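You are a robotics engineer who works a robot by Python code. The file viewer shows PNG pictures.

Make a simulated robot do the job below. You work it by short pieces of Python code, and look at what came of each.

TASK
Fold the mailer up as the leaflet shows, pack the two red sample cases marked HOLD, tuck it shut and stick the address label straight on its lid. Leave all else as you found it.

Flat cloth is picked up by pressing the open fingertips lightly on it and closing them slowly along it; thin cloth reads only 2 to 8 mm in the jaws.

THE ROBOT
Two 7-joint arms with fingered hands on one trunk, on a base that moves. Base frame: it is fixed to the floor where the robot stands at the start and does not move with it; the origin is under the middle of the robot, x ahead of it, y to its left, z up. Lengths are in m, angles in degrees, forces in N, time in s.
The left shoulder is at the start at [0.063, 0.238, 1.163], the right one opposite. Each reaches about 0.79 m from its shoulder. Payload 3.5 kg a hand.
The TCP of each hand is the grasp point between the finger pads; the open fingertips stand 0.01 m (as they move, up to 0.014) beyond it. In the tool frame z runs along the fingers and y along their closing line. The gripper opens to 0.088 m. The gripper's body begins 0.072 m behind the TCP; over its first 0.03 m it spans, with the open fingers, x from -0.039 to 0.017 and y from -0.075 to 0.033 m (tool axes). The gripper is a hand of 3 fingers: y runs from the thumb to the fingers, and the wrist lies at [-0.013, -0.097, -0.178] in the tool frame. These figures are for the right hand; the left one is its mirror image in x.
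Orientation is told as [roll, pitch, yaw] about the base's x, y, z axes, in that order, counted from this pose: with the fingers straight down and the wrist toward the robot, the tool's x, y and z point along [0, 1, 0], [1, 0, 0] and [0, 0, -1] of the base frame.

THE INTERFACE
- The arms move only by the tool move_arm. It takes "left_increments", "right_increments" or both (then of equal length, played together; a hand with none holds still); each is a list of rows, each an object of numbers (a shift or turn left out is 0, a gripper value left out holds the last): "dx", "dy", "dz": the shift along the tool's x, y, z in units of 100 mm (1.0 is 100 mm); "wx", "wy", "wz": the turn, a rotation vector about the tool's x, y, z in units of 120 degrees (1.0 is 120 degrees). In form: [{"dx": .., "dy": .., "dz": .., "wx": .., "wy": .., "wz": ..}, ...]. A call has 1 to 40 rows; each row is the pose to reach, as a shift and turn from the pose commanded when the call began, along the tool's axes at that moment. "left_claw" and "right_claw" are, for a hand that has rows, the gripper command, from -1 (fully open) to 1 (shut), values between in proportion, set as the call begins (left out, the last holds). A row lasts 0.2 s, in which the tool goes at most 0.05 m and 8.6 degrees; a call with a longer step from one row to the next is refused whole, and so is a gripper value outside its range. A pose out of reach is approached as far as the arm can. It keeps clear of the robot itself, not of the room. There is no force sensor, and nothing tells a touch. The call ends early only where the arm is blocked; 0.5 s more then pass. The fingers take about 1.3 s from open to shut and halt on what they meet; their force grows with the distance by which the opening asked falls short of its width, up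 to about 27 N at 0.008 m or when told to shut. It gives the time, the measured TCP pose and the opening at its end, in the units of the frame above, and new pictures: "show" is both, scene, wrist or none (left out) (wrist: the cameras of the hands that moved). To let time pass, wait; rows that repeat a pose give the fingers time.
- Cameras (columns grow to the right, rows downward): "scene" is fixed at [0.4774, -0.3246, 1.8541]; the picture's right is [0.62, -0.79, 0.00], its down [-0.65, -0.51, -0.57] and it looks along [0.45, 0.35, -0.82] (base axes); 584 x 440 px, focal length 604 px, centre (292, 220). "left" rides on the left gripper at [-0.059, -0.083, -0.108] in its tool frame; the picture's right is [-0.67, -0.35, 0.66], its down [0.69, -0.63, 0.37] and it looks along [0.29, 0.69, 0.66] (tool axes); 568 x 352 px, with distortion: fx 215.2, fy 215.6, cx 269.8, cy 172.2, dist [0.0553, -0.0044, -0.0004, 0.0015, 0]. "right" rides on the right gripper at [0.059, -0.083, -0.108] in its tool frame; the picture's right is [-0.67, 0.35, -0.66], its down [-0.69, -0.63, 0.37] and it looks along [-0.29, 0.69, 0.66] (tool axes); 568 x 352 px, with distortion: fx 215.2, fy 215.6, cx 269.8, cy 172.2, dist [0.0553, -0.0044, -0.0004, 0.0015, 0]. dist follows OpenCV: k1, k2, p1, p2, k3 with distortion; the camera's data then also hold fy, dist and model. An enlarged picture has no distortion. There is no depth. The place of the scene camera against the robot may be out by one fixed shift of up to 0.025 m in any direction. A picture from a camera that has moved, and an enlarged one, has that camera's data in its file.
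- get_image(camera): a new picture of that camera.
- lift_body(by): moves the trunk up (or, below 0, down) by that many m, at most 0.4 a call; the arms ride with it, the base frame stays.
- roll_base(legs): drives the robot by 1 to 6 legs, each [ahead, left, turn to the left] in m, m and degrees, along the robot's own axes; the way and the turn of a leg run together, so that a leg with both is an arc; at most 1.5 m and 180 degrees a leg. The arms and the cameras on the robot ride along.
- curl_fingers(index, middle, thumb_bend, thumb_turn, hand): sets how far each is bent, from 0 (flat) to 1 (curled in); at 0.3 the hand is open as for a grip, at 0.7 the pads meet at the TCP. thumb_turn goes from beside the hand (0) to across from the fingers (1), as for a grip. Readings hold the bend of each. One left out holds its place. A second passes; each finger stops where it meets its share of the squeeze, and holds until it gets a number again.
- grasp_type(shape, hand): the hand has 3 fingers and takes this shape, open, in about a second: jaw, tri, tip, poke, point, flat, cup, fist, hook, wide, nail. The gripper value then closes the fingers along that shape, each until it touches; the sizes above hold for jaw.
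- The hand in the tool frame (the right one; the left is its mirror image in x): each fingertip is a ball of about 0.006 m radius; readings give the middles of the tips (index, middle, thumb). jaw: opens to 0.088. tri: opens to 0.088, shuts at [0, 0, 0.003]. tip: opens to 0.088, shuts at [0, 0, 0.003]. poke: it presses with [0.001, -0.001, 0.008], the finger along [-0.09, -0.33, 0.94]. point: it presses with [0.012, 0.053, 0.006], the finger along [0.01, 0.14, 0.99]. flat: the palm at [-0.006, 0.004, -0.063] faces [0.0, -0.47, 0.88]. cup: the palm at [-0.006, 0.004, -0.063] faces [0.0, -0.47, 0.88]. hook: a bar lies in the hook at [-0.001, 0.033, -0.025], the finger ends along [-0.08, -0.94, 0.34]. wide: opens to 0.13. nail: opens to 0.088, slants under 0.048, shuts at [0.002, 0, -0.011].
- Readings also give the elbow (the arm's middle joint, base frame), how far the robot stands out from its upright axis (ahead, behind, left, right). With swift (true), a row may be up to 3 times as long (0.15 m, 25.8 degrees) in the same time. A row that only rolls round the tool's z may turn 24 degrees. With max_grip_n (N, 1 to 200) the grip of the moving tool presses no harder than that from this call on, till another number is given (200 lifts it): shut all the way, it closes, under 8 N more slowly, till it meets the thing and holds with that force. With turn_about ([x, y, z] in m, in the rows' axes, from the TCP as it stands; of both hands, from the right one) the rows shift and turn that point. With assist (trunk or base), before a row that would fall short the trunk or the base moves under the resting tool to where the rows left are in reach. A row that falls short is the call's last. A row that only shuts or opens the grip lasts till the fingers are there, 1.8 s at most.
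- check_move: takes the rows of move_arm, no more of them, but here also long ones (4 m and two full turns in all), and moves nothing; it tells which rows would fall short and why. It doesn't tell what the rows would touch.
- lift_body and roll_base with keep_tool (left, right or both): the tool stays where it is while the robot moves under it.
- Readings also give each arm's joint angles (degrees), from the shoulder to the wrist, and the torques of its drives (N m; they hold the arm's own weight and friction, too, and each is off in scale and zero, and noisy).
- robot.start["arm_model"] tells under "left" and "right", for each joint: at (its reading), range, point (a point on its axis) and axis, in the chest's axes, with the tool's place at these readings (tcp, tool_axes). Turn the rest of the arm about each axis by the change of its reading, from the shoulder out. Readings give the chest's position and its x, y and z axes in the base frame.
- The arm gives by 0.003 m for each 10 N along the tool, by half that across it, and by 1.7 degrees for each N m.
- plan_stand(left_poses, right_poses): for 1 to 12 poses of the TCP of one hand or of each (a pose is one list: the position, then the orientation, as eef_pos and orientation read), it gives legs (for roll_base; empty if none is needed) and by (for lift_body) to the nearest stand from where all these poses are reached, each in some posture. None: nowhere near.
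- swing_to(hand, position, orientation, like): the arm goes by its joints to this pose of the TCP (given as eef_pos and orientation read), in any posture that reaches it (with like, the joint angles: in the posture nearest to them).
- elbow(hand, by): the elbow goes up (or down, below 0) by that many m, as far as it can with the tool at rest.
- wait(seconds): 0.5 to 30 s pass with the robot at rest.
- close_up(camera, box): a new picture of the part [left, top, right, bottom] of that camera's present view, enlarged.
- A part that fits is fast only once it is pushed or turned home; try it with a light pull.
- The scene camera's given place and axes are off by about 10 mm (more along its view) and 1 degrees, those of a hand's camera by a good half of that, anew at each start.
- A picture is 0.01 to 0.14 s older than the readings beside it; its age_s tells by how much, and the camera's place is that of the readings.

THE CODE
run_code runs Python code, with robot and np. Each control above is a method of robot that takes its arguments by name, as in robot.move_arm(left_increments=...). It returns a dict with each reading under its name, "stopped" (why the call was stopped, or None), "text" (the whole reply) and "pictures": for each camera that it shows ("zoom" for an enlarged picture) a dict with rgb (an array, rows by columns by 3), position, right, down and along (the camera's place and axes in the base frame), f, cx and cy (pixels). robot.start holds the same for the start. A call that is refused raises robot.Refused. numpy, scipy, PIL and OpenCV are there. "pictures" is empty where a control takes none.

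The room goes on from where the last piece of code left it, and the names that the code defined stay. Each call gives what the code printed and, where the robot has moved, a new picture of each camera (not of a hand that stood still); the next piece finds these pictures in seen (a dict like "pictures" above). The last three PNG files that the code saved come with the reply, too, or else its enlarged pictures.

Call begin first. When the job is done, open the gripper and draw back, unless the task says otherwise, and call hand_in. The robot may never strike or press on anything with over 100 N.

Request:
begin()

```text
The code runs in /workdir/runs/start0.
time: 0.0
left_eef_pos: [0.5135, 0.1189, 1.018]
left_orientation: [0.2, 0.1, 0.0]
left_grip_width: 0.0874
left_shape: jaw
left_bend: [0.3, 0.3, 0.3, 0.97]
left_fingertips: [[-0.0052, 0.0484, 0.0021], [0.0093, 0.0496, 0.003], [0.0002, -0.0502, 0.0019]]
left_joint angles: [50.7, -13.6, 6.8, 114.3, 46.0, -156.2, 65.5]
left_joint torques: [13.77, -0.82, -1.39, 3.39, -0.01, 0.12, 0.01]
left_elbow: [0.258, 0.1363, 0.954]
right_eef_pos: [0.4417, -0.3452, 1.0011]
right_orientation: [0.1, 0.0, -0.1]
right_grip_width: 0.0874
right_shape: jaw
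right_bend: [0.3, 0.3, 0.3, 0.97]
right_fingertips: [[0.0051, 0.0488, 0.0022], [-0.0093, 0.05, 0.0027], [-0.0002, -0.0496, 0.0013]]
right_joint angles: [30.2, 29.3, 21.6, 128.2, 137.7, 164.2, 114.1]
right_joint torques: [6.26, 6.44, 2.14, 2.99, 0.02, -0.08, 0.12]
right_elbow: [0.202, -0.3789, 0.9327]
trunk travel left (down, up): [-0.239, 0.216]
robot x, y, heading: [0.001, 0.001, -0.1]
stands out: [0.577, 0.26, 0.315, 0.447]
chest position: [0.0099, -0.001, 1.1629]
chest axes: [[0.9919, 0.0001, -0.1269], [0.0, 1.0, 0.0011], [0.1269, -0.0011, 0.9919]]
at 0 s; pictures: scene, right, left
```

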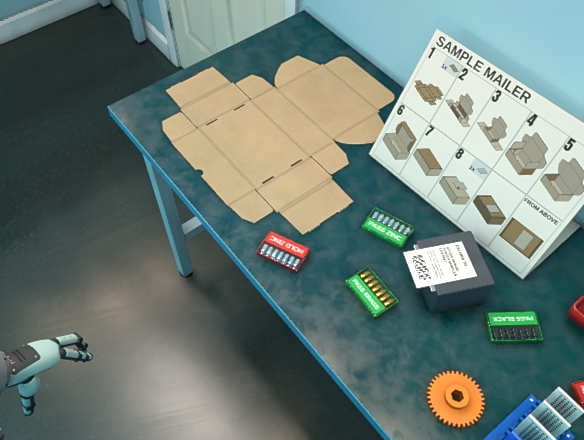

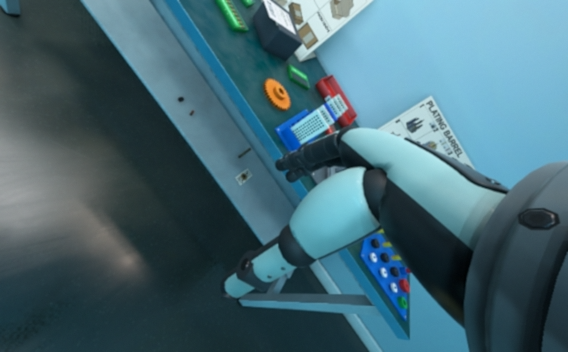

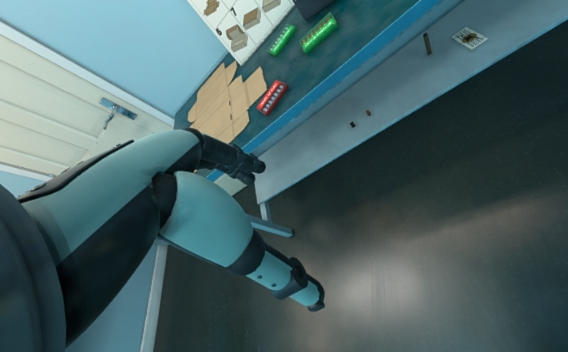

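```python
import json
print(robot.start.keys())
print(robot.start["arm_model"])
for k,v in robot.start['pictures'].items():
    print(k,{a:b for a,b in v.items() if a!='rgb'})
r=robot.close_up(camera="scene",box=[365,20,584,285])
r=robot.close_up(camera="scene",box=[150,40,410,245])
r=robot.close_up(camera="scene",box=[400,200,584,440])
```

```text
dict_keys(['stopped', 'text', 'time', 'left_eef_pos', 'left_orientation', 'left_grip_width', 'left_shape', 'left_bend', 'left_fingertips', 'left_joint angles', 'left_joint torques', 'left_elbow', 'right_eef_pos', 'right_orientation', 'right_grip_width', 'right_shape', 'right_bend', 'right_fingertips', 'right_joint angles', 'right_joint torques', 'right_elbow', 'trunk travel left (down, up)', 'robot x, y, heading', 'stands out', 'chest position', 'chest axes', 'pictures', 'arm_model'])
{'left': {'at': [50.74, -13.6, 6.78, 114.33, 46.01, -156.21, 65.47], 'range': [[-66.0, 170.0], [-23.0, 147.0], [-147.0, 147.0], [2.0, 144.0], [-164.0, 164.0], [-164.0, 164.0], [-172.0, 172.0]], 'point': [[0.0366, 0.1743, 0.0007], [0.052, 0.2395, 0.0077], [0.1123, 0.2098, -0.0527], [0.2724, 0.137, -0.1725], [0.3289, 0.1295, -0.0954], [0.3947, 0.1349, 0.0874], [0.4331, 0.1348, 0.0481]], 'axis': [[0.0007, -0.9557, -0.2945], [0.6307, -0.2281, 0.7418], [-0.667, 0.3291, 0.6684], [-0.3194, -0.9368, 0.1426], [-0.3385, -0.0277, -0.9405], [-0.9129, -0.36, -0.1926], [-0.699, 0.0006, 0.7151]], 'slides': [False, False, False, False, False, False, False], 'tcp': [0.5135, 0.122, -0.0765], 'tool_axes': [[-0.0003, 1.0, -0.0011], [0.9918, 0.0004, 0.1279], [0.1279, -0.001, -0.9918]]}, 'right': {'at': [30.22, 29.27, 21.56, 128.19, 137.75, 164.23, 114.1], 'range': [[-66.0, 170.0], [-23.0, 147.0], [-147.0, 147.0], [2.0, 144.0], [-164.0, 164.0], [-164.0, 164.0], [-172.0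, 172.0]], 'point': [[0.0366, -0.1717, 0.0011], [0.0466, -0.2383, 0.0038], [0.0912, -0.279, -0.0634], [0.2175, -0.3793, -0.2022], [0.2692, -0.3806, -0.1215], [0.3264, -0.3547, 0.0625], [0.3649, -0.3548, 0.0232]], 'axis': [[-0.001, -0.955, 0.2966], [-0.8627, -0.1492, -0.4831], [0.4942, -0.4506, -0.7435], [-0.4164, -0.8734, 0.2525], [0.2942, 0.1334, 0.9464], [0.9149, 0.3538, 0.1942], [0.6989, -0.0009, -0.7153]], 'slides': [False, False, False, False, False, False, False], 'tcp': [0.4452, -0.3422, -0.1015], 'tool_axes': [[0.0, 1.0, -0.0013], [0.9918, 0.0002, 0.1277], [0.1277, -0.0013, -0.9918]]}}
scene {'position': array([ 0.4774, -0.3246,  1.8541]), 'right': array([ 0.6176, -0.7865,  0.    ]), 'down': array([-0.6473, -0.5083, -0.568 ]), 'along': array([ 0.4467,  0.3508, -0.8231]), 'f': 604.4, 'cx': 292.0, 'cy': 220.0, 'age_s': 0.033}
right {'position': array([ 0.3582, -0.2863,  1.1098]), 'right': array([ 0.3502, -0.6709,  0.6536]), 'down': array([-0.6311, -0.6847, -0.3647]), 'along': array([ 0.6922, -0.2848, -0.6632]), 'f': 215.2, 'cx': 269.8, 'cy': 172.2, 'fy': 215.6, 'dist': array([ 0.0553, -0.0044, -0.0004,  0.0015,  0.    ]), 'model': 'radial', 'age_s': 0.035}
left {'position': array([0.4302, 0.0611, 1.1256]), 'right': array([-0.3485, -0.6696, -0.6558]), 'down': array([-0.6301,  0.6853, -0.365 ]), 'along': array([ 0.6939,  0.2861, -0.6608]), 'f': 215.2, 'cx': 269.8, 'cy': 172.2, 'fy': 215.6, 'dist': array([ 0.0553, -0.0044, -0.0004,  0.0015,  0.    ]), 'model': 'radial', 'age_s': 0.022}
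at 0 s; pictures: 002_zoom.png, 003_zoom.png, 004_zoom.png
```

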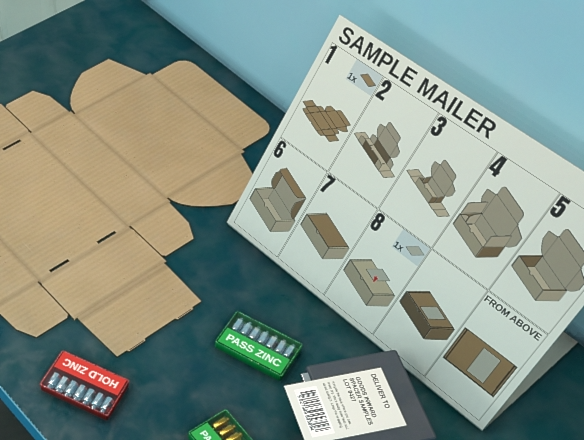

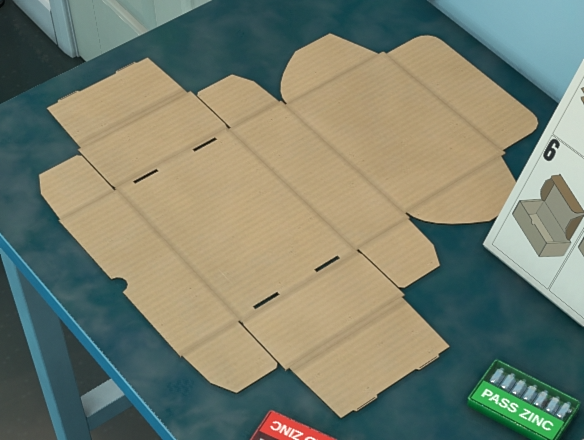

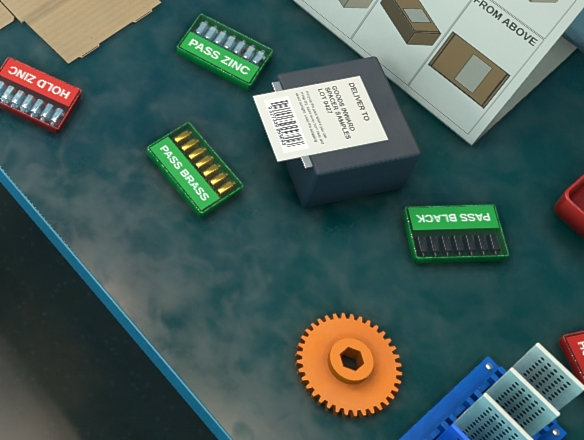

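```python
r=robot.close_up(camera="scene",box=[410,50,510,160])
r=robot.close_up(camera="scene",box=[484,110,584,220])
r=robot.close_up(camera="scene",box=[378,110,478,210])
```

```text
at 0 s; pictures: 005_zoom.png, 006_zoom.png, 007_zoom.png
```

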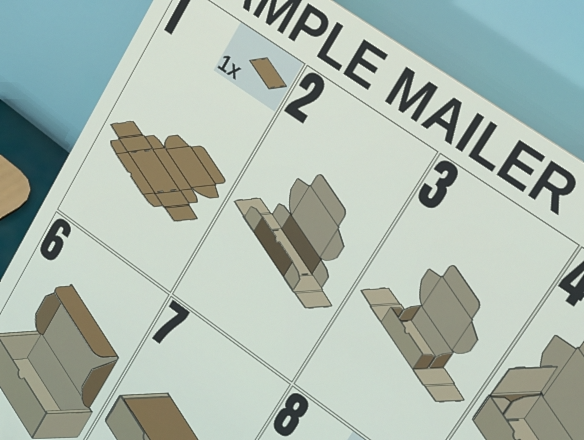

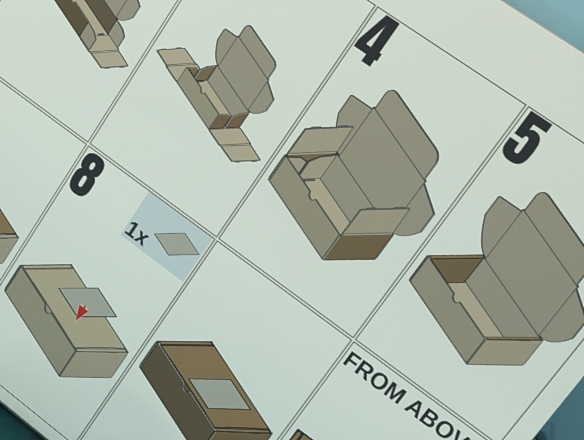

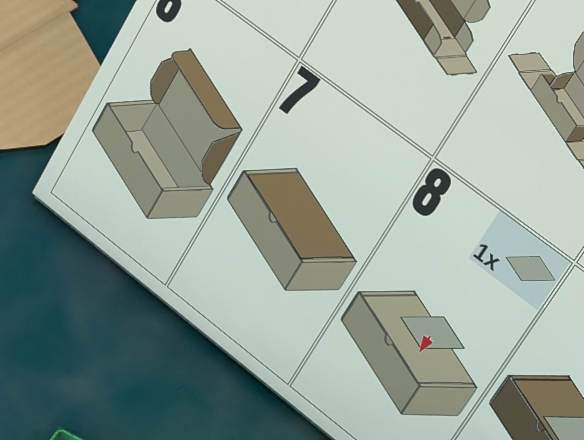

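```python
r=robot.close_up(camera="scene",box=[460,175,560,275])
r=robot.close_up(camera="scene",box=[484,340,584,440])
r=robot.close_up(camera="right",box=[260,40,420,200])
```

```text
at 0 s; pictures: 008_zoom.png, 009_zoom.png, 010_zoom.png
```

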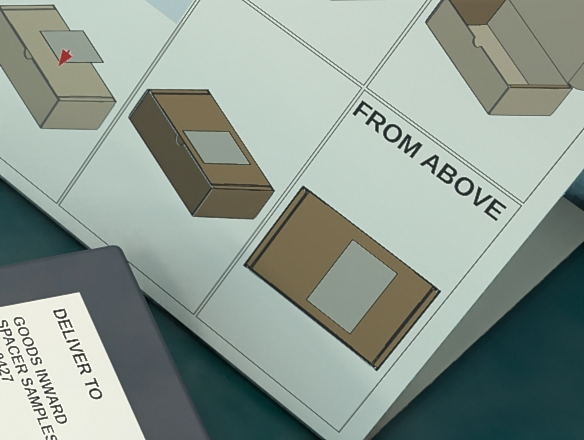

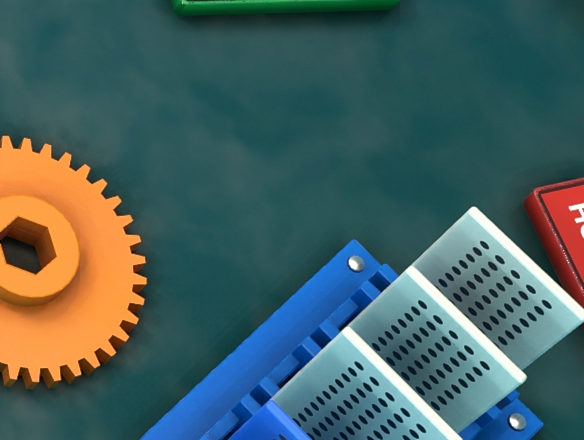

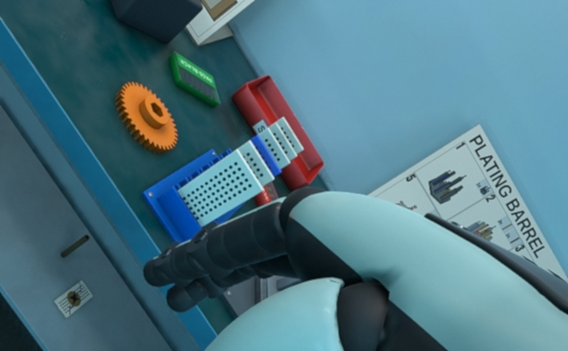

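```python
import time, cv2, os
from PIL import Image
from scipy.spatial.transform import Rotation as Rot
lib = r'''
import numpy as np, cv2, time
from PIL import Image
from scipy.spatial.transform import Rotation as Rot
np.set_printoptions(precision=4, suppress=True, linewidth=160)
def ray(p,u,v):
    f=p['f']; fy=p.get('fy',f)
    if p.get('dist') is not None:
        K=np.array([[f,0,p['cx']],[0,fy,p['cy']],[0,0,1.]])
        x,y=cv2.undistortPoints(np.array([[[u,v]]],float),K,np.array(p['dist'],float))[0,0]
    else:
        x=(u-p['cx'])/f; y=(v-p['cy'])/fy
    d=np.array(p['along'])+x*np.array(p['right'])+y*np.array(p['down'])
    return np.array(p['position'],float), d/np.linalg.norm(d)
def onz(p,u,v,z):
    o,d=ray(p,u,v); return o+d*(z-o[2])/d[2]
def proj(p,P):
    P=np.atleast_2d(P)-np.array(p['position'])
    c=np.stack([P@p['right'],P@p['down'],P@p['along']],1)
    x=c[:,0]/c[:,2]; y=c[:,1]/c[:,2]
    if p.get('dist') is not None:
        k1,k2,p1,p2,k3=p['dist']; r2=x*x+y*y; s=1+k1*r2+k2*r2**2+k3*r2**3
        x,y=x*s+2*p1*x*y+p2*(r2+2*x*x), y*s+p1*(r2+2*y*y)+2*p2*x*y
    return np.stack([p['cx']+p['f']*x,p['cy']+p.get('fy',p['f'])*y],1)
def tri(*obs):
    A=np.zeros((3,3));b=np.zeros(3);R=[]
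    for p,u,v in obs:
        o,d=ray(p,u,v);M=np.eye(3)-np.outer(d,d);A+=M;b+=M@o;R.append((o,M))
    X=np.linalg.solve(A,b)
    return X,[float(np.linalg.norm(M@(X-o))) for o,M in R]
R0=np.array([[0,1,0],[1,0,0],[0,0,-1.]]).T
def ori2R(o): return Rot.from_euler('xyz',o,degrees=True).as_matrix()@R0
def R2ori(R): return Rot.from_matrix(R@R0.T).as_euler('xyz',degrees=True)
'''
open('lib.py','w').write(lib); exec(lib)
S0=robot.start['pictures']
zl=robot.close_up(camera="left",box=[170,0,350,150])['pictures']['zoom']
print({a:b for a,b in zl.items() if a!='rgb'})
zr=robot.close_up(camera="right",box=[200,0,360,130])['pictures']['zoom']
print(os.listdir('.'))
```

```text
{'position': array([0.4302, 0.0611, 1.1256]), 'right': array([-0.3485, -0.6696, -0.6558]), 'down': array([-0.6301,  0.6853, -0.365 ]), 'along': array([ 0.6939,  0.2861, -0.6608]), 'f': 522.4, 'cx': 307.4, 'cy': 404.0, 'age_s': 0.022}
['now.json', '.link', '.new', '.mark', '.shown', 'lib.py', 'printed.txt', 'pics']
at 0 s; pictures: 011_zoom.png, 012_zoom.png
```

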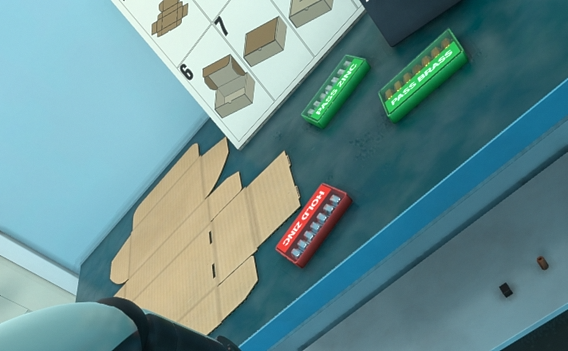

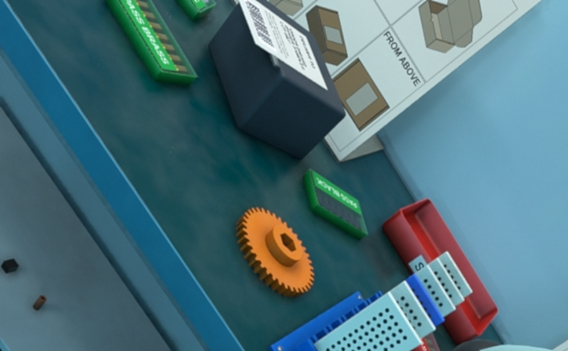

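```python
zm=robot.close_up(camera="scene",box=[150,40,410,245])['pictures']['zoom']
print({a:b for a,b in zm.items() if a!='rgb'})
print(os.listdir('pics'))
s=S0['scene']
print(tri((zm,266,300),(zl,213.5,270)))
print(tri((zm,327,264),(zl,211,237)))
print(tri((zm,449,347),(zl,284,151)))
print(tri((zm,342,417),(zl,300,207)))
print(tri((zm,484,244),(zl,238,150)))
print(tri((s,457,396),(zr,288,242)))
print(tri((s,522,278),(zr,340,161)))
print(tri((s,457,427),(zr,262,282)))
```

```text
{'position': array([ 0.4774, -0.3246,  1.8541]), 'right': array([ 0.6176, -0.7865,  0.    ]), 'down': array([-0.6473, -0.5083, -0.568 ]), 'along': array([ 0.4467,  0.3508, -0.8231]), 'f': 1297.3, 'cx': 317.8, 'cy': 386.3, 'age_s': 0.033}
['011_zoom.png', '001_scene.png', '001_right.png', '007_zoom.json', '012_zoom.json', '004_zoom.png', '013_zoom.json', '008_zoom.png', '000_scene.png', '003_zoom.json', '005_zoom.png', '000_left.json', '001_right.json', '000_left.png', '002_zoom.json', '000_scene.json', '012_zoom.png', '011_zoom.json', '007_zoom.png', '010_zoom.json', '008_zoom.json', '009_zoom.png', '000_right.png', '001_left.png', '001_left.json', '006_zoom.json', '006_zoom.png', '004_zoom.json', '010_zoom.png', '013_zoom.png', '003_zoom.png', '009_zoom.json', '002_zoom.png', '005_zoom.json', '001_scene.json', '000_right.json']
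(array([1.1022, 0.2321, 0.798 ]), [0.0024706622280517136, 0.0024706622280515505])
(array([1.1803, 0.2126, 0.7963]), [0.002872869375238103, 0.002872869375238037])
(array([1.1722, 0.0509, 0.794 ]), [0.0015499061125325813, 0.00154990611253251])
(array([1.0394, 0.086 , 0.7918]), [0.0008913926644981481, 0.0008913926644980709])
(array([1.307 , 0.0984, 0.795 ]), [0.0025561574342408584, 0.002556157434240917])
(array([ 0.9275, -0.3311,  0.8129]), [0.006045502780075928, 0.006045502780076003])
(array([ 1.2278, -0.3163,  0.7917]), [0.005037020402376846, 0.005037020402376813])
(array([ 0.8939, -0.3499,  0.7807]), [0.014821985695655992, 0.014821985695656034])
at 0 s; pictures: 013_zoom.png
```

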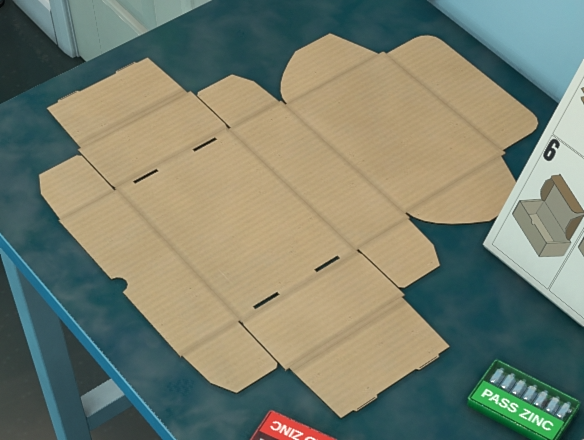

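```python
lib2=r'''
def ortho(p,x0,x1,y0,y1,z,res=0.001,grid=0.05,name=None):
    # picture: up = +x, left = +y
    xs=np.arange(x1,x0,-res); ys=np.arange(y1,y0,-res)
    X,Y=np.meshgrid(xs,ys,indexing='ij')
    P=np.stack([X.ravel(),Y.ravel(),np.full(X.size,z)],1)
    uv=proj(p,P).reshape(X.shape+(2,)).astype(np.float32)
    im=cv2.remap(np.ascontiguousarray(p['rgb']),uv[...,0],uv[...,1],cv2.INTER_CUBIC)
    if grid:
        ov=im.copy()
        for x in np.arange(np.ceil(x0/grid)*grid,x1,grid):
            r=int(round((x1-x)/res)); cv2.line(ov,(0,r),(im.shape[1],r),(255,255,0),1)
        for y in np.arange(np.ceil(y0/grid)*grid,y1,grid):
            c=int(round((y1-y)/res)); cv2.line(ov,(c,0),(c,im.shape[0]),(255,255,0),1)
        im=cv2.addWeighted(im,0.7,ov,0.3,0)
        for x in np.arange(np.ceil(x0/grid)*grid,x1,grid):
            r=int(round((x1-x)/res)); cv2.putText(im,'%.2f'%x,(2,r-2),0,0.4,(255,255,255),1)
        for y in np.arange(np.ceil(y0/grid)*grid,y1,grid):
            c=int(round((y1-y)/res)); cv2.putText(im,'%.2f'%y,(c+2,12),0,0.4,(255,255,255),1)
    if name: Image.fromarray(im).save(name)
    return im
'''
open('lib.py','a').write(lib2); exec(lib2)
ortho(s,0.75,1.6,-0.7,0.8,0.793,res=0.0013,grid=0.1,name='top.png')
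ortho(zm,0.95,1.52,0.0,0.62,0.795,res=0.0006,grid=0.05,name='top2.png');
```

```text
at 0 s; pictures: top.png, top2.png
```

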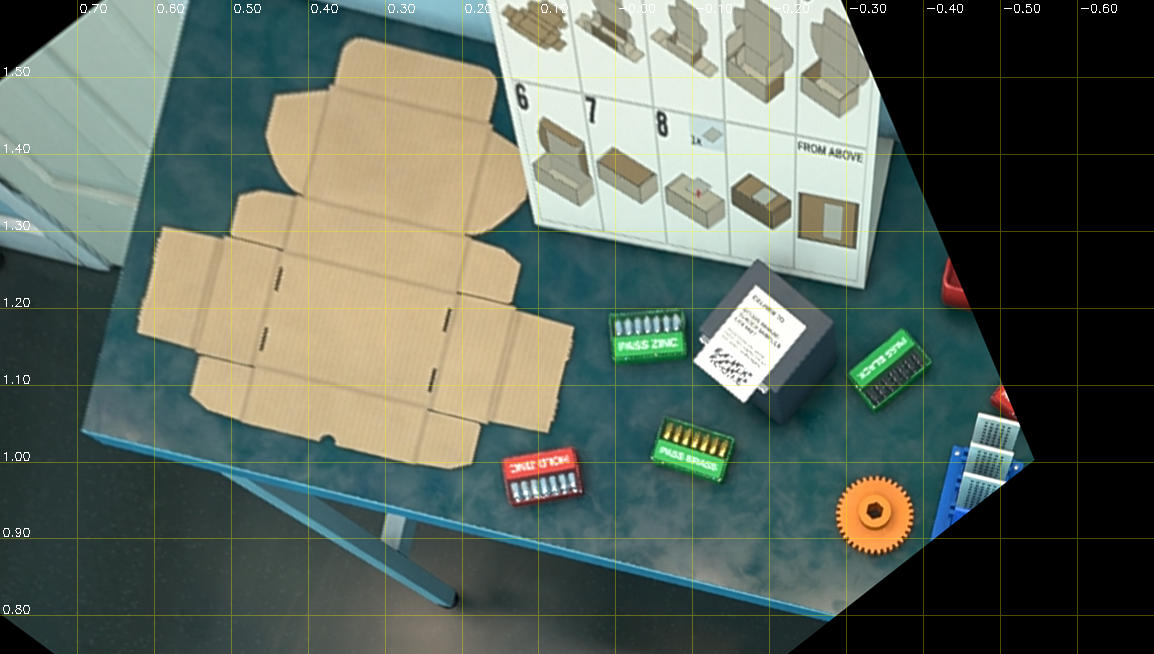

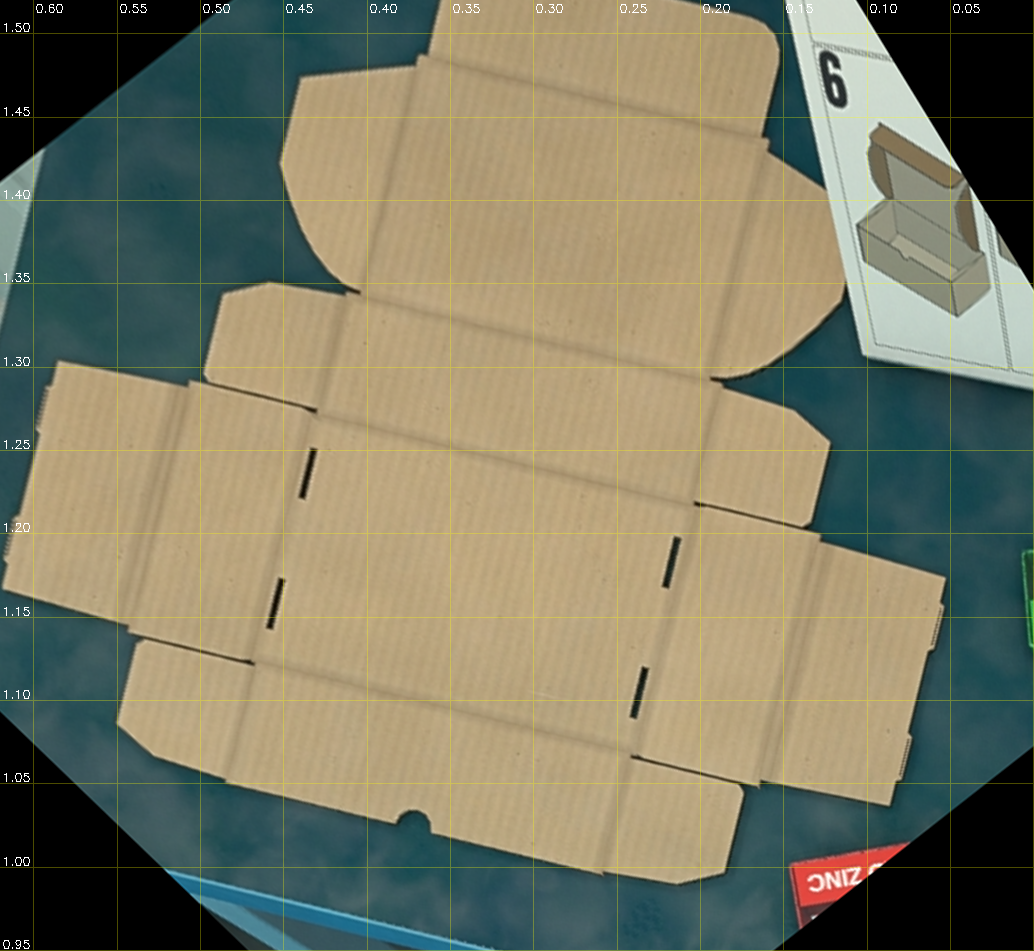

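```python
lib3=r'''
TH=np.radians(-14.0)
RB=Rot.from_euler('z',TH).as_matrix()      # bench axes in base frame
OB=np.array([1.17,0.338,0.0])              # bench frame origin (mailer centre at start)
def b2w(p): return OB+np.asarray(p,float)@RB.T
def w2b(p): return (np.asarray(p,float)-OB)@RB
def camB(p):
    q=dict(p); q['position']=w2b(p['position'])
    for k in('right','down','along'): q[k]=np.asarray(p[k])@RB
    return q
def Rb(roll=0,pitch=0,yaw=0): return ori2R([roll,pitch,yaw])   # orientation in the bench frame
ST={'last':None,'cmd':{}}
def meas(h,r=None):
    r=r or ST['last']
    return w2b(r[h+'_eef_pos']), RB.T@ori2R(r[h+'_orientation'])
def upd(r,reset=()):
    if 'left_eef_pos' in r: ST['last']=r
    for h in reset: ST['cmd'][h]=meas(h)
    if r.get('stopped'): print('STOPPED:',r['stopped'])
    return r
def tips(h):
    p,R=meas(h); return p+np.array(ST['last'][h+'_fingertips'])@R.T
def show(hs=('left','right')):
    r=ST['last']
    for h in hs:
        p,R=meas(h); c=ST['cmd'][h]
        print(h,'p',p,'ori',R2ori(R).round(1),'err mm',((p-c[0])*1000).round(1),'deg %.1f'%np.degrees(Rot.from_matrix(R@c[1].T).magnitude()),'w',r[h+'_grip_width'],'q',r[h+'_joint angles'],'elb',w2b(r[h+'_elbow']).round(3))
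def interp(start,wps,step,astep):
    out=[];p0,Ra=start
    for p1,R1 in wps:
        p1=p0 if p1 is None else np.asarray(p1,float); R1=Ra if R1 is None else R1
        rv=Rot.from_matrix(R1@Ra.T).as_rotvec()
        n=max(1,int(np.ceil(np.linalg.norm(p1-p0)/step-1e-6)),int(np.ceil(np.degrees(np.linalg.norm(rv))/astep-1e-6)))
        for i in range(1,n+1):
            t=i/n; out.append((p0+(p1-p0)*t,Rot.from_rotvec(rv*t).as_matrix()@Ra))
        p0,Ra=p1,R1
    return out
def torows(start,poses):
    p0,Ra=start;rows=[]
    for p,R in poses:
        d=Ra.T@(p-p0)/0.1; w=np.degrees(Rot.from_matrix(Ra.T@R).as_rotvec())/120
        rows.append(dict(dx=float(d[0]),dy=float(d[1]),dz=float(d[2]),wx=float(w[0]),wy=float(w[1]),wz=float(w[2])))
    return rows
def play(P,claw={},**kw):
    n=max(len(v) for v in P.values())
    P={h:v+[v[-1]]*(n-len(v)) for h,v in P.items()}
    for i in range(0,n,40):
        a=dict(kw)
        for h,v in P.items():
            a[h+'_increments']=torows(ST['cmd'][h],v[i:i+40])
            if h in claw and i==0: a[h+'_claw']=claw[h]
        r=robot.move_arm(**a); upd(r)
        for h,v in P.items(): ST['cmd'][h]=v[i:i+40][-1]
        if r.get('stopped'):
            print(r['text'][:600])
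            for h in P: ST['cmd'][h]=meas(h)
            raise RuntimeError('stopped')
        for h in P:
            e=np.linalg.norm(meas(h)[0]-ST['cmd'][h][0])
            if e>0.012:
                print('BIG ERR',h,e,r['text'][:600]); ST['cmd'][h]=meas(h); raise RuntimeError('short')
    return r
def go(h,*wps,step=0.03,astep=7,claw=None,**kw):
    return play({h:interp(ST['cmd'][h],wps,step,astep)},{} if claw is None else {h:claw},**kw)
def go2(L,R,step=0.03,astep=7,claw={},**kw):
    return play({'left':interp(ST['cmd']['left'],L,step,astep),'right':interp(ST['cmd']['right'],R,step,astep)},claw,**kw)
def rel(h,d,**kw): return go(h,(ST['cmd'][h][0]+np.array(d),None),**kw)
def chk(h,*wps):
    r=robot.check_move(**{h+'_increments':torows(ST['cmd'][h],interp(ST['cmd'][h],wps,0.08,20))})
    return r['text']
def pic(c): return camB(robot.get_image(camera=c)['pictures'][c])
def zoom(c,box): return camB(robot.close_up(camera=c,box=[int(round(b)) for b in box])['pictures']['zoom'])
def basepose():
    x,y,t=ST['last']['robot x, y, heading']; p=w2b([x,y,0]); return np.array([p[0],p[1],t-np.degrees(TH)])
'''
open('lib.py','a').write(lib3); exec(lib3)
upd(robot.start,('left','right'))
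show(); print(basepose())
r=upd(robot.roll_base(legs=[[0.40,0.53,0],[0,0,-14]]),('left','right'))
print(r['text']); show(); print(basepose())
print({a:b for a,b in r['pictures']['scene'].items() if a!='rgb'})
```

```text
left p [-0.584  -0.3714  1.018 ] ori [ 0.2  0.1 14. ] err mm [0. 0. 0.] deg 0.0 w 0.0874 q [50.7, -13.6, 6.8, 114.3, 46.0, -156.2, 65.5] elb [-0.836 -0.416  0.954]
right p [-0.5414 -0.8391  1.0011] ori [ 0.1  0.  13.9] err mm [0. 0. 0.] deg 0.0 w 0.0874 q [30.2, 29.3, 21.6, 128.2, 137.7, 164.2, 114.1] elb [-0.766 -0.93   0.933]
[-1.0527 -0.6098 13.9   ]
time: 4.9
left_eef_pos: [0.9277, 0.5241, 1.0184]
left_orientation: [0.2, 0.3, -13.6]
left_grip_width: 0.0874
left_shape: jaw
left_bend: [0.3, 0.3, 0.3, 0.97]
left_fingertips: [[-0.0052, 0.0484, 0.0021], [0.0093, 0.0496, 0.003], [0.0002, -0.0502, 0.0019]]
left_joint angles: [50.8, -13.6, 6.8, 114.3, 45.9, -156.2, 65.4]
left_joint torques: [13.74, -0.53, -1.52, 3.06, 0.05, 0.12, -0.07]
left_elbow: [0.6832, 0.6011, 0.9556]
right_eef_pos: [0.7501, 0.0907, 0.9999]
right_orientation: [0.2, 0.2, -13.8]
right_grip_width: 0.0875
right_shape: jaw
right_bend: [0.3, 0.3, 0.3, 0.97]
right_fingertips: [[0.0051, 0.0488, 0.0022], [-0.0093, 0.05, 0.0027], [-0.0002, -0.0496, 0.0013]]
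right_joint angles: [30.2, 29.3, 21.6, 128.1, 137.8, 164.3, 114.0]
right_joint torques: [6.2, 6.33, 1.81, 3.09, -0.11, -0.04, 0.14]
right_elbow: [0.5077, 0.1136, 0.933]
trunk travel left (down, up): [-0.239, 0.216]
robot x, y, heading: [0.3985, 0.5309, -13.7]
stands out: [0.577, 0.257, 0.315, 0.447]
chest position: [0.4107, 0.5268, 1.1622]
chest axes: [[0.9639, -0.2343, -0.1268], [0.2364, 0.9717, 0.0016], [0.1228, -0.0315, 0.9919]]
left p [-0.2801  0.122   1.0184] ori [0.2 0.3 0.4] err mm [0. 0. 0.] deg 0.0 w 0.0874 q [50.8, -13.6, 6.8, 114.3, 45.9, -156.2, 65.4] elb [-0.536  0.138  0.956]
right p [-0.3476 -0.3415  0.9999] ori [0.2 0.2 0.2] err mm [0. 0. 0.] deg 0.0 w 0.0875 q [30.2, 29.3, 21.6, 128.1, 137.8, 164.3, 114.0] elb [-0.588 -0.378  0.933]
[-0.7952  0.0005  0.3   ]
{'position': array([ 0.4774, -0.3246,  1.8541]), 'right': array([ 0.6176, -0.7865,  0.    ]), 'down': array([-0.6473, -0.5083, -0.568 ]), 'along': array([ 0.4467,  0.3508, -0.8231]), 'f': 604.4, 'cx': 292.0, 'cy': 220.0, 'age_s': 0.048}
at 5 s; pictures: scene, right, left
```

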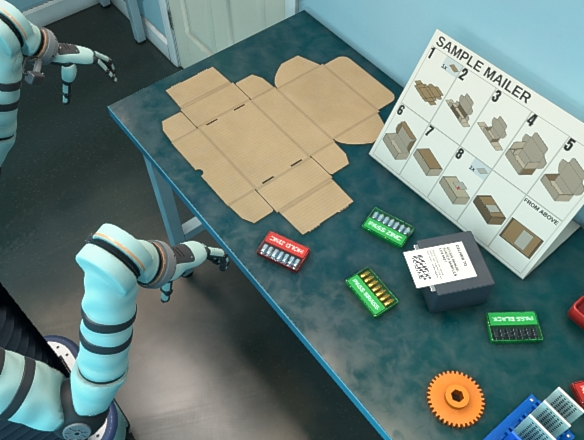

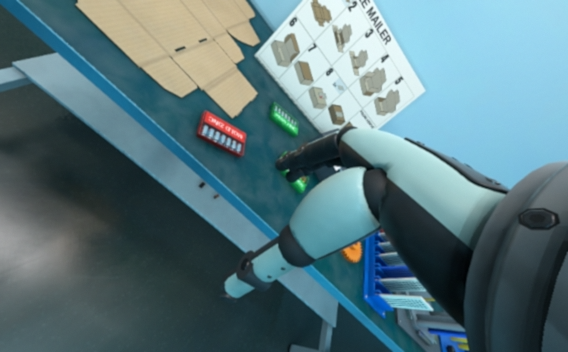

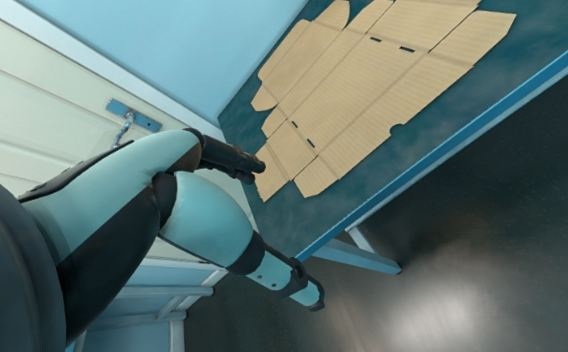

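```python
lib4=r'''
from scipy.optimize import least_squares
AM=robot.start['arm_model']
def chest(r=None):
    r=r or ST['last']
    return w2b(r['chest position']), RB.T@np.array(r['chest axes']).T
def fk(h,q,ch=None,full=False):
    m=AM[h]; R=np.eye(3); t=np.zeros(3); pts=[]
    for i in range(7):
        a=np.array(m['axis'][i]);a=a/np.linalg.norm(a); p=np.array(m['point'][i])
        pts.append(R@p+t)
        Ri=Rot.from_rotvec(a*np.radians(q[i]-m['at'][i])).as_matrix()
        t=t+R@(p-Ri@p); R=R@Ri
    P=R@np.array(m['tcp'])+t; Rt=R@np.array(m['tool_axes']).T
    cp,cR=ch or chest()
    if full: return cR@P+cp,cR@Rt,np.array(pts)@cR.T+cp
    return cR@P+cp,cR@Rt
def ik(h,p,R,q0=None,ch=None,w=0.0003):
    q0=np.array(ST['last'][h+'_joint angles'] if q0 is None else q0,float)
    rg=np.array(AM[h]['range'])
    def f(q):
        P,Rt=fk(h,q,ch)
        return np.r_[(P-p),0.2*Rot.from_matrix(Rt@R.T).as_rotvec(),w*np.radians(q-q0)]
    s=least_squares(f,np.clip(q0,rg[:,0]+2.01,rg[:,1]-2.01),bounds=(rg[:,0]+2,rg[:,1]-2),x_scale=50,max_nfev=60)
    return s.x,float(np.linalg.norm(s.fun[:6]))
'''
open('lib.py','a').write(lib4); exec(lib4)
for h in('left','right'):
    P,Rt,pts=fk(h,ST['last'][h+'_joint angles'],full=True); print(P,meas(h)[0]); print((pts-P)@Rt)
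zl1=zoom('left',[240,0,530,210]); zr1=zoom('right',[60,0,320,170])
zs1=zoom('scene',[70,200,250,335])
```

```text
[-0.2833  0.1248  1.0217] [-0.2801  0.122   1.0184]
[[ 0.0526 -0.4632 -0.1374]
 [ 0.1178 -0.447  -0.1424]
 [ 0.088  -0.3949 -0.0748]
 [ 0.0149 -0.2514  0.0643]
 [ 0.0074 -0.1855 -0.0049]
 [ 0.0128 -0.0969 -0.1778]
 [ 0.0127 -0.0638 -0.1339]]
[-0.3518 -0.3402  1.0042] [-0.3476 -0.3415  0.9999]
[[ 0.1711 -0.3922 -0.1536]
 [ 0.1045 -0.382  -0.155 ]
 [ 0.0637 -0.3463 -0.0827]
 [-0.0368 -0.2386  0.0709]
 [-0.0383 -0.1771 -0.0026]
 [-0.0127 -0.0969 -0.1778]
 [-0.0128 -0.0637 -0.1339]]
at 5 s; pictures: 016_zoom.png, 017_zoom.png, 018_zoom.png
```

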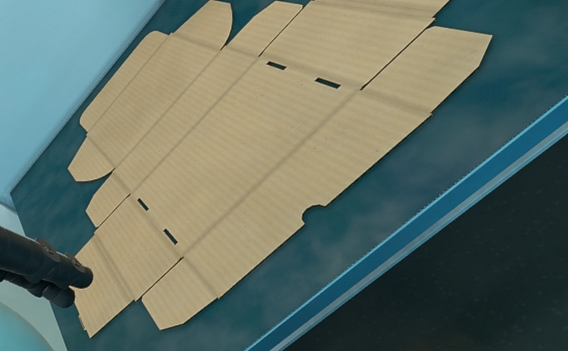

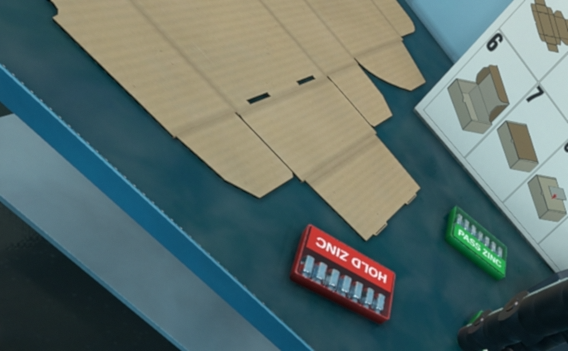

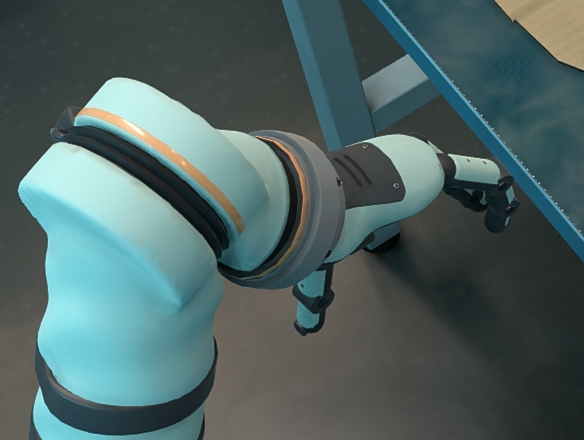

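```python
go2([([-0.33,0.22,1.05],Rb())],[([-0.35,-0.25,1.05],Rb())])
r=upd(robot.lift_body(by=0.08),('left','right'))
print(r['text'])
r=upd(robot.roll_base(legs=[[0.19,0,-0.3]]),('left','right'))
show(); print(basepose(), chest())
```

```text
BIG ERR left 0.08857515242829105 time: 6.4
left_eef_pos: [0.9233, 0.5482, 1.027]
left_orientation: [0.1, 0.2, -13.6]
left_grip_width: 0.0874
left_shape: jaw
left_bend: [0.3, 0.3, 0.3, 0.97]
left_fingertips: [[-0.0052, 0.0484, 0.0021], [0.0093, 0.0496, 0.003], [0.0002, -0.0502, 0.0019]]
left_joint angles: [51.7, -15.6, 11.5, 118.2, 50.0, -163.9, 65.8]
left_joint torques: [13.93, -0.85, -1.86, 2.27, 0.07, 0.14, 0.02]
left_elbow: [0.6862, 0.5939, 0.961]
left hand out of reach, approached as far as the arm can: row 1 (row 1: the arm would meet the robot's body; short by 0.005 m and 0.0 degrees)
right_eef_pos: [0.7537, 0.1148, 1.0
Traceback (most recent call last):
  File "code9", line 2, in <module>
    go2([([-0.33,0.22,1.05],Rb())],[([-0.35,-0.25,1.05],Rb())])
    ~~~^^^^^^^^^^^^^^^^^^^^^^^^^^^^^^^^^^^^^^^^^^^^^^^^^^^^^^^^
RuntimeError: short
at 6 s; pictures: scene, right, left
```

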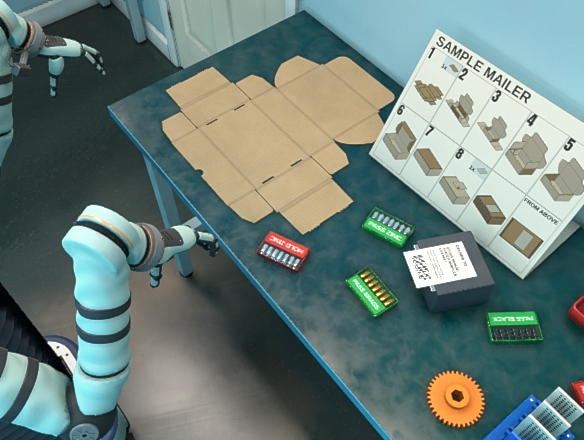

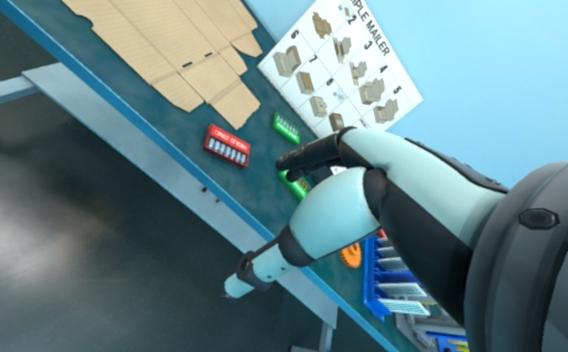

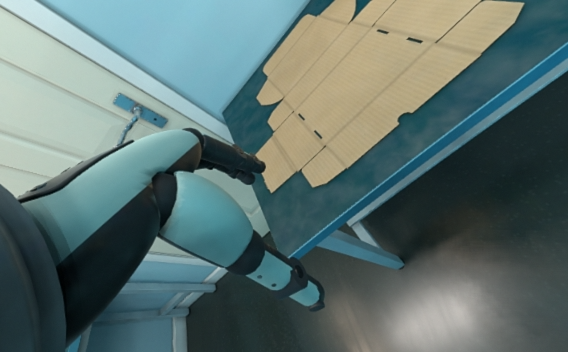

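```python
src=open('lib.py').read()
src=src.replace("""print('BIG ERR',h,e,r['text'][:600]); ST['cmd'][h]=meas(h); raise RuntimeError('short')""","""print('BIG ERR',h,e,[l for l in r['text'].split(chr(10)) if 'reach' in l or 'short' in l])
                for g in P: ST['cmd'][g]=meas(g)
                raise RuntimeError('short')""")
src=src.replace("""        for h in P:
            e=np""","""        notes=[l for l in r['text'].split(chr(10)) if 'reach' in l or 'short' in l]
        if notes:
            print('NOTE',notes)
            for g in P: ST['cmd'][g]=meas(g)
            raise RuntimeError('short')
        for h in P:
            e=np""").replace("ST={'last':None,'cmd':{}}","ST=globals().get('ST',{'last':None,'cmd':{}})")
open('lib.py','w').write(src); exec(src)
upd(ST['last'],('left','right'))
r=upd(robot.lift_body(by=0.15,keep_tool='both'),('left','right'))
print(r['text'])
for h in('left','right'):
    r=upd(robot.elbow(hand=h,by=0.08),('left','right'))
show(); print(basepose(), chest())
```

```text
time: 9.1
left_eef_pos: [0.9226, 0.5498, 1.0254]
left_orientation: [0.1, 0.3, -13.6]
left_grip_width: 0.0874
left_shape: jaw
left_bend: [0.3, 0.3, 0.3, 0.97]
left_fingertips: [[-0.0052, 0.0484, 0.0021], [0.0093, 0.0496, 0.003], [0.0002, -0.0502, 0.0019]]
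left_joint angles: [27.6, 8.4, -13.7, 104.6, 39.3, -113.3, 59.7]
left_joint torques: [13.67, -0.21, 1.9, 4.48, -0.09, 0.05, 0.06]
left_elbow: [0.6391, 0.7444, 1.059]
right_eef_pos: [0.7539, 0.1143, 1.0153]
right_orientation: [0.1, 0.2, -13.8]
right_grip_width: 0.0875
right_shape: jaw
right_bend: [0.3, 0.3, 0.3, 0.97]
right_fingertips: [[0.0051, 0.0488, 0.0022], [-0.0093, 0.05, 0.0027], [-0.0002, -0.0496, 0.0013]]
right_joint angles: [16.8, -0.2, 23.8, 117.1, 146.1, 118.5, 122.7]
right_joint torques: [6.42, 2.79, -0.96, 5.52, 0.1, -0.08, 0.07]
right_elbow: [0.4642, 0.263, 1.0303]
trunk travel left (down, up): [-0.389, 0.066]
robot x, y, heading: [0.3986, 0.5309, -13.7]
stands out: [0.566, 0.257, 0.322, 0.39]
chest position: [0.3782, 0.5368, 1.3112]
chest axes: [[0.9716, -0.2361, -0.0153], [0.2361, 0.9717, 0.0002], [0.0149, -0.0039, 0.9999]]
left p [-0.2913  0.1469  1.0265] ori [0.1 0.3 0.4] err mm [0. 0. 0.] deg 0.0 w 0.0874 q [39.5, 34.6, -39.3, 105.3, 56.1, -103.2, 84.4] elb [-0.567  0.372  1.136]
right p [-0.3494 -0.3153  1.0171] ori [0.1 0.2 0.5] err mm [0. 0. 0.] deg 0.0 w 0.0875 q [20.3, -7.6, 30.7, 117.2, 140.4, 118.7, 113.8] elb [-0.653 -0.207  1.039]
[-0.7952  0.0006  0.3   ] (array([-0.8165,  0.0011,  1.3165]), array([[ 0.9999, -0.0059,  0.0148],
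       [ 0.0059,  1.    ,  0.0007],
       [-0.0148, -0.0006,  0.9999]]))
at 11 s; pictures: scene
```

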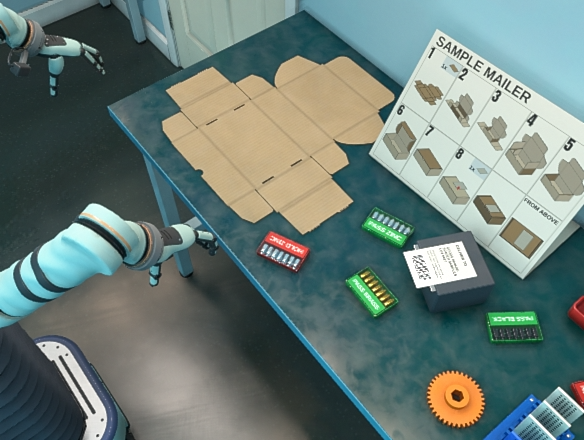

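```python
r=upd(robot.roll_base(legs=[[0.245,0,-0.3]]),('left','right'))
print(r['stopped'],basepose(), chest())
r=upd(robot.lift_body(by=-0.05,keep_tool='both'),('left','right'))
show(); print(basepose(), chest())
```

```text
None [-0.5512 -0.0012  0.    ] (array([-0.5713,  0.0023,  1.315 ]), array([[ 0.9998, -0.0003,  0.0168],
       [ 0.0003,  1.    ,  0.0001],
       [-0.0168,  0.    ,  0.9999]]))
left p [-0.0478  0.1438  1.0287] ori [0.1 0.1 0.1] err mm [0. 0. 0.] deg 0.0 w 0.0874 q [44.4, 36.0, -35.3, 110.5, 66.1, -114.7, 90.1] elb [-0.304  0.374  1.104]
right p [-0.1091 -0.3177  1.0166] ori [ 0.   0.1 -0. ] err mm [0. 0. 0.] deg 0.0 w 0.0875 q [23.8, 0.6, 26.4, 122.5, 134.1, 135.8, 111.5] elb [-0.39  -0.242  0.991]
[-0.5513 -0.0012  0.    ] (array([-0.566 ,  0.0017,  1.264 ]), array([[ 0.9992, -0.0003,  0.0393],
       [ 0.0003,  1.    , -0.    ],
       [-0.0392,  0.    ,  0.9992]]))
at 15 s; pictures: scene, right, left
```

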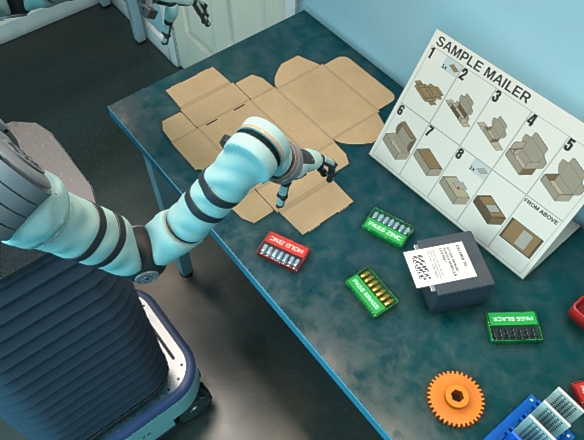

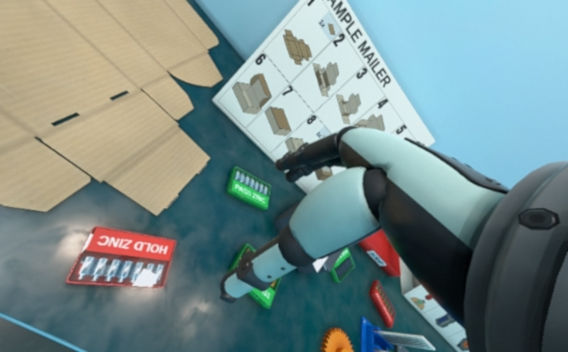

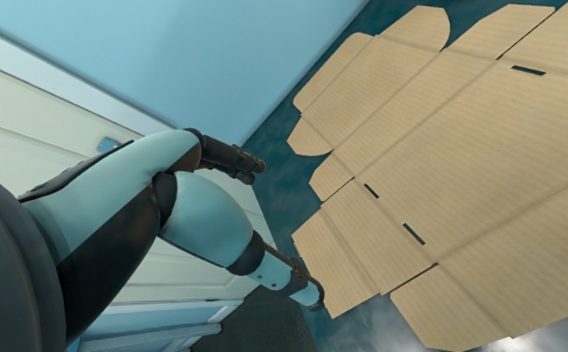

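```python
import pickle
CAL=[]
def grab(h):
    r=robot.get_image(camera=h); p=camB(r['pictures'][h]); 
    if h+'_eef_pos' in r: upd(r)
    CAL.append((h,p,meas(h))); return r
r=grab('left'); print(r.keys()); grab('right')
go('left',([-0.05,0.30,1.08],Rb(0,0,0)))
for p,o in [([-0.05,-0.15,1.08],(0,0,0)),([-0.12,-0.12,1.05],(0,0,35)),([0.0,-0.10,1.0],(0,15,20)),([-0.05,-0.2,1.0],(15,0,50)),([-0.15,-0.1,0.98],(0,-20,10))]:
    go('right',(p,Rb(*o))); grab('right'); show(['right'])
go('right',([-0.12,-0.33,1.05],Rb()))
for p,o in [([-0.05,0.15,1.08],(0,0,0)),([-0.12,0.12,1.05],(0,0,-35)),([0.0,0.10,1.0],(0,15,-20)),([-0.05,0.2,1.0],(-15,0,-50)),([-0.15,0.1,0.98],(0,-20,-10))]:
    go('left',(p,Rb(*o))); grab('left'); show(['left'])
pickle.dump(CAL,open('cal.pkl','wb'))
ims=[ortho(c[1],-0.2,0.4,-0.33,0.33,0.795,res=0.002,grid=0.1) for c in CAL]
Image.fromarray(np.vstack([np.hstack(ims[i:i+4]) for i in(0,4,8)])).save('cal.png')
```

```text
dict_keys(['stopped', 'text', 'taken', 'pictures'])
right p [-0.0499 -0.15    1.0797] ori [-0.1  0.2 -0. ] err mm [ 0.1 -0.  -0.3] deg 0.2 w 0.0875 q [38.9, 7.9, -6.4, 112.7, 127.1, 144.0, 141.7] elb [-0.316 -0.252  1.042]
right p [-0.1183 -0.1217  1.0476] ori [ 0.2  0.  34.9] err mm [ 1.7 -1.7 -2.4] deg 0.2 w 0.0875 q [28.3, 7.7, -5.4, 122.8, 151.5, 139.7, 121.1] elb [-0.363 -0.26   1.008]
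right p [-0.0005 -0.1004  0.9993] ori [-0.1 15.3 20. ] err mm [-0.5 -0.4 -0.7] deg 0.3 w 0.0878 q [47.6, -0.5, -0.5, 79.9, 142.6, 125.7, 132.7] elb [-0.289 -0.201  1.073]
right p [-0.0475 -0.2028  0.9996] ori [15.2  0.  49.9] err mm [ 2.5 -2.8 -0.4] deg 0.2 w 0.0878 q [38.0, 7.9, 19.9, 87.2, 165.1, 140.4, 88.5] elb [-0.318 -0.266  1.04 ]
NOTE ["right hand out of reach, approached as far as the arm can: row 4 (row 4: the arm would meet the robot's body; short by 0.006 m and 2.0 degrees)"]
Traceback (most recent call last):
  File "code12", line 11, in <module>
    go('right',(p,Rb(*o))); grab('right'); show(['right'])
    ~~^^^^^^^^^^^^^^^^^^^^
RuntimeError: short
at 25 s; pictures: scene, right, left
```

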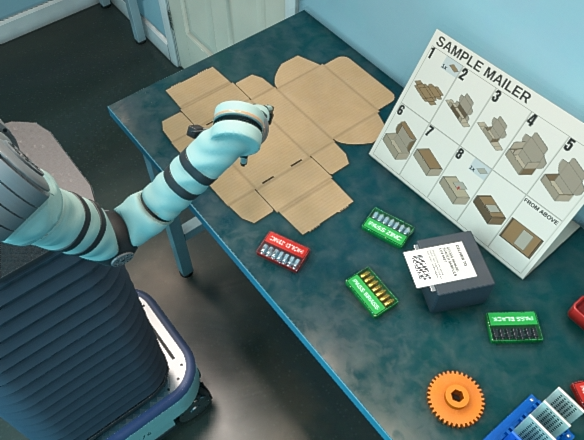

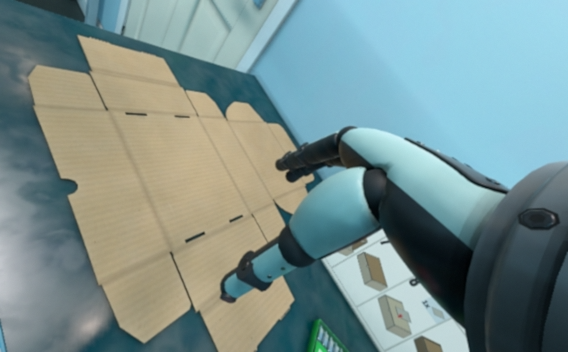

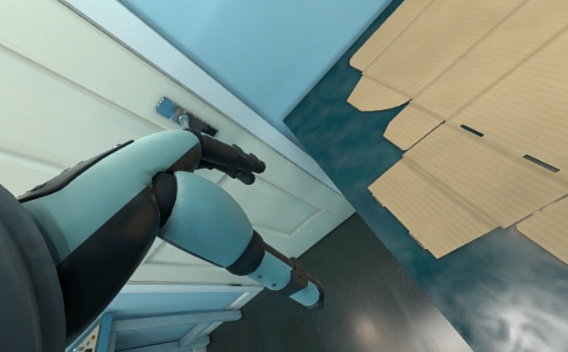

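```python
grab('right'); show()
go('right',([-0.08,-0.33,1.05],Rb()))
for p,o in [([-0.05,0.15,1.08],(0,0,0)),([-0.10,0.14,1.05],(0,0,-35)),([0.0,0.10,1.0],(0,15,-20)),([-0.05,0.2,1.0],(-15,0,-45)),([-0.08,0.14,0.98],(0,-15,-15))]:
    go('left',(p,Rb(*o))); grab('left'); show(['left'])
pickle.dump(CAL,open('cal.pkl','wb'))
ims=[ortho(c[1],-0.2,0.4,-0.33,0.33,0.795,res=0.002,grid=0.1) for c in CAL]
Image.fromarray(np.vstack([np.hstack(ims[i:i+4]) for i in(0,4,8)])).save('cal.png')
```

```text
left p [-0.0507  0.2991  1.0772] ori [ 0.   0.2 -0. ] err mm [-0.7 -0.9 -2.8] deg 0.2 w 0.0874 q [35.5, 55.9, -17.1, 112.3, 79.8, -105.3, 71.0] elb [-0.358  0.472  1.143]
right p [-0.0947 -0.1558  0.991 ] ori [ 6.5 -7.8 31. ] err mm [0. 0. 0.] deg 0.0 w 0.0878 q [20.5, -10.3, 15.4, 116.9, 156.6, 122.3, 107.1] elb [-0.408 -0.184  0.986]
left p [-0.0487  0.148   1.0778] ori [0.2 0.2 0.1] err mm [ 1.3 -2.  -2.2] deg 0.3 w 0.0874 q [51.0, 40.2, -35.1, 112.7, 77.2, -120.8, 96.2] elb [-0.283  0.385  1.141]
left p [-0.0994  0.1372  1.048 ] ori [  0.3   0.  -35.1] err mm [ 0.6 -2.8 -2. ] deg 0.3 w 0.0874 q [39.6, 43.8, -29.1, 119.6, 80.9, -99.8, 53.0] elb [-0.325  0.413  1.106]
left p [0.0011 0.0985 0.9974] ori [ -0.1  15.1 -20.3] err mm [ 1.1 -1.5 -2.6] deg 0.3 w 0.0874 q [57.2, 26.7, -38.5, 79.4, 78.1, -104.0, 57.6] elb [-0.253  0.314  1.132]
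left p [-0.0484  0.2006  0.9994] ori [-15.   -0.3 -44.8] err mm [ 1.6  0.6 -0.6] deg 0.4 w 0.0874 q [36.6, 42.1, -19.7, 90.7, 101.5, -90.1, 14.6] elb [-0.335  0.413  1.096]
left p [-0.0789  0.1384  0.9781] ori [ -0.3 -15.1 -14.8] err mm [ 1.1 -1.6 -1.9] deg 0.3 w 0.0874 q [19.2, 28.0, -25.4, 120.1, 37.1, -85.3, 53.4] elb [-0.41   0.367  1.013]
at 35 s; pictures: scene, right, left, cal.png
```

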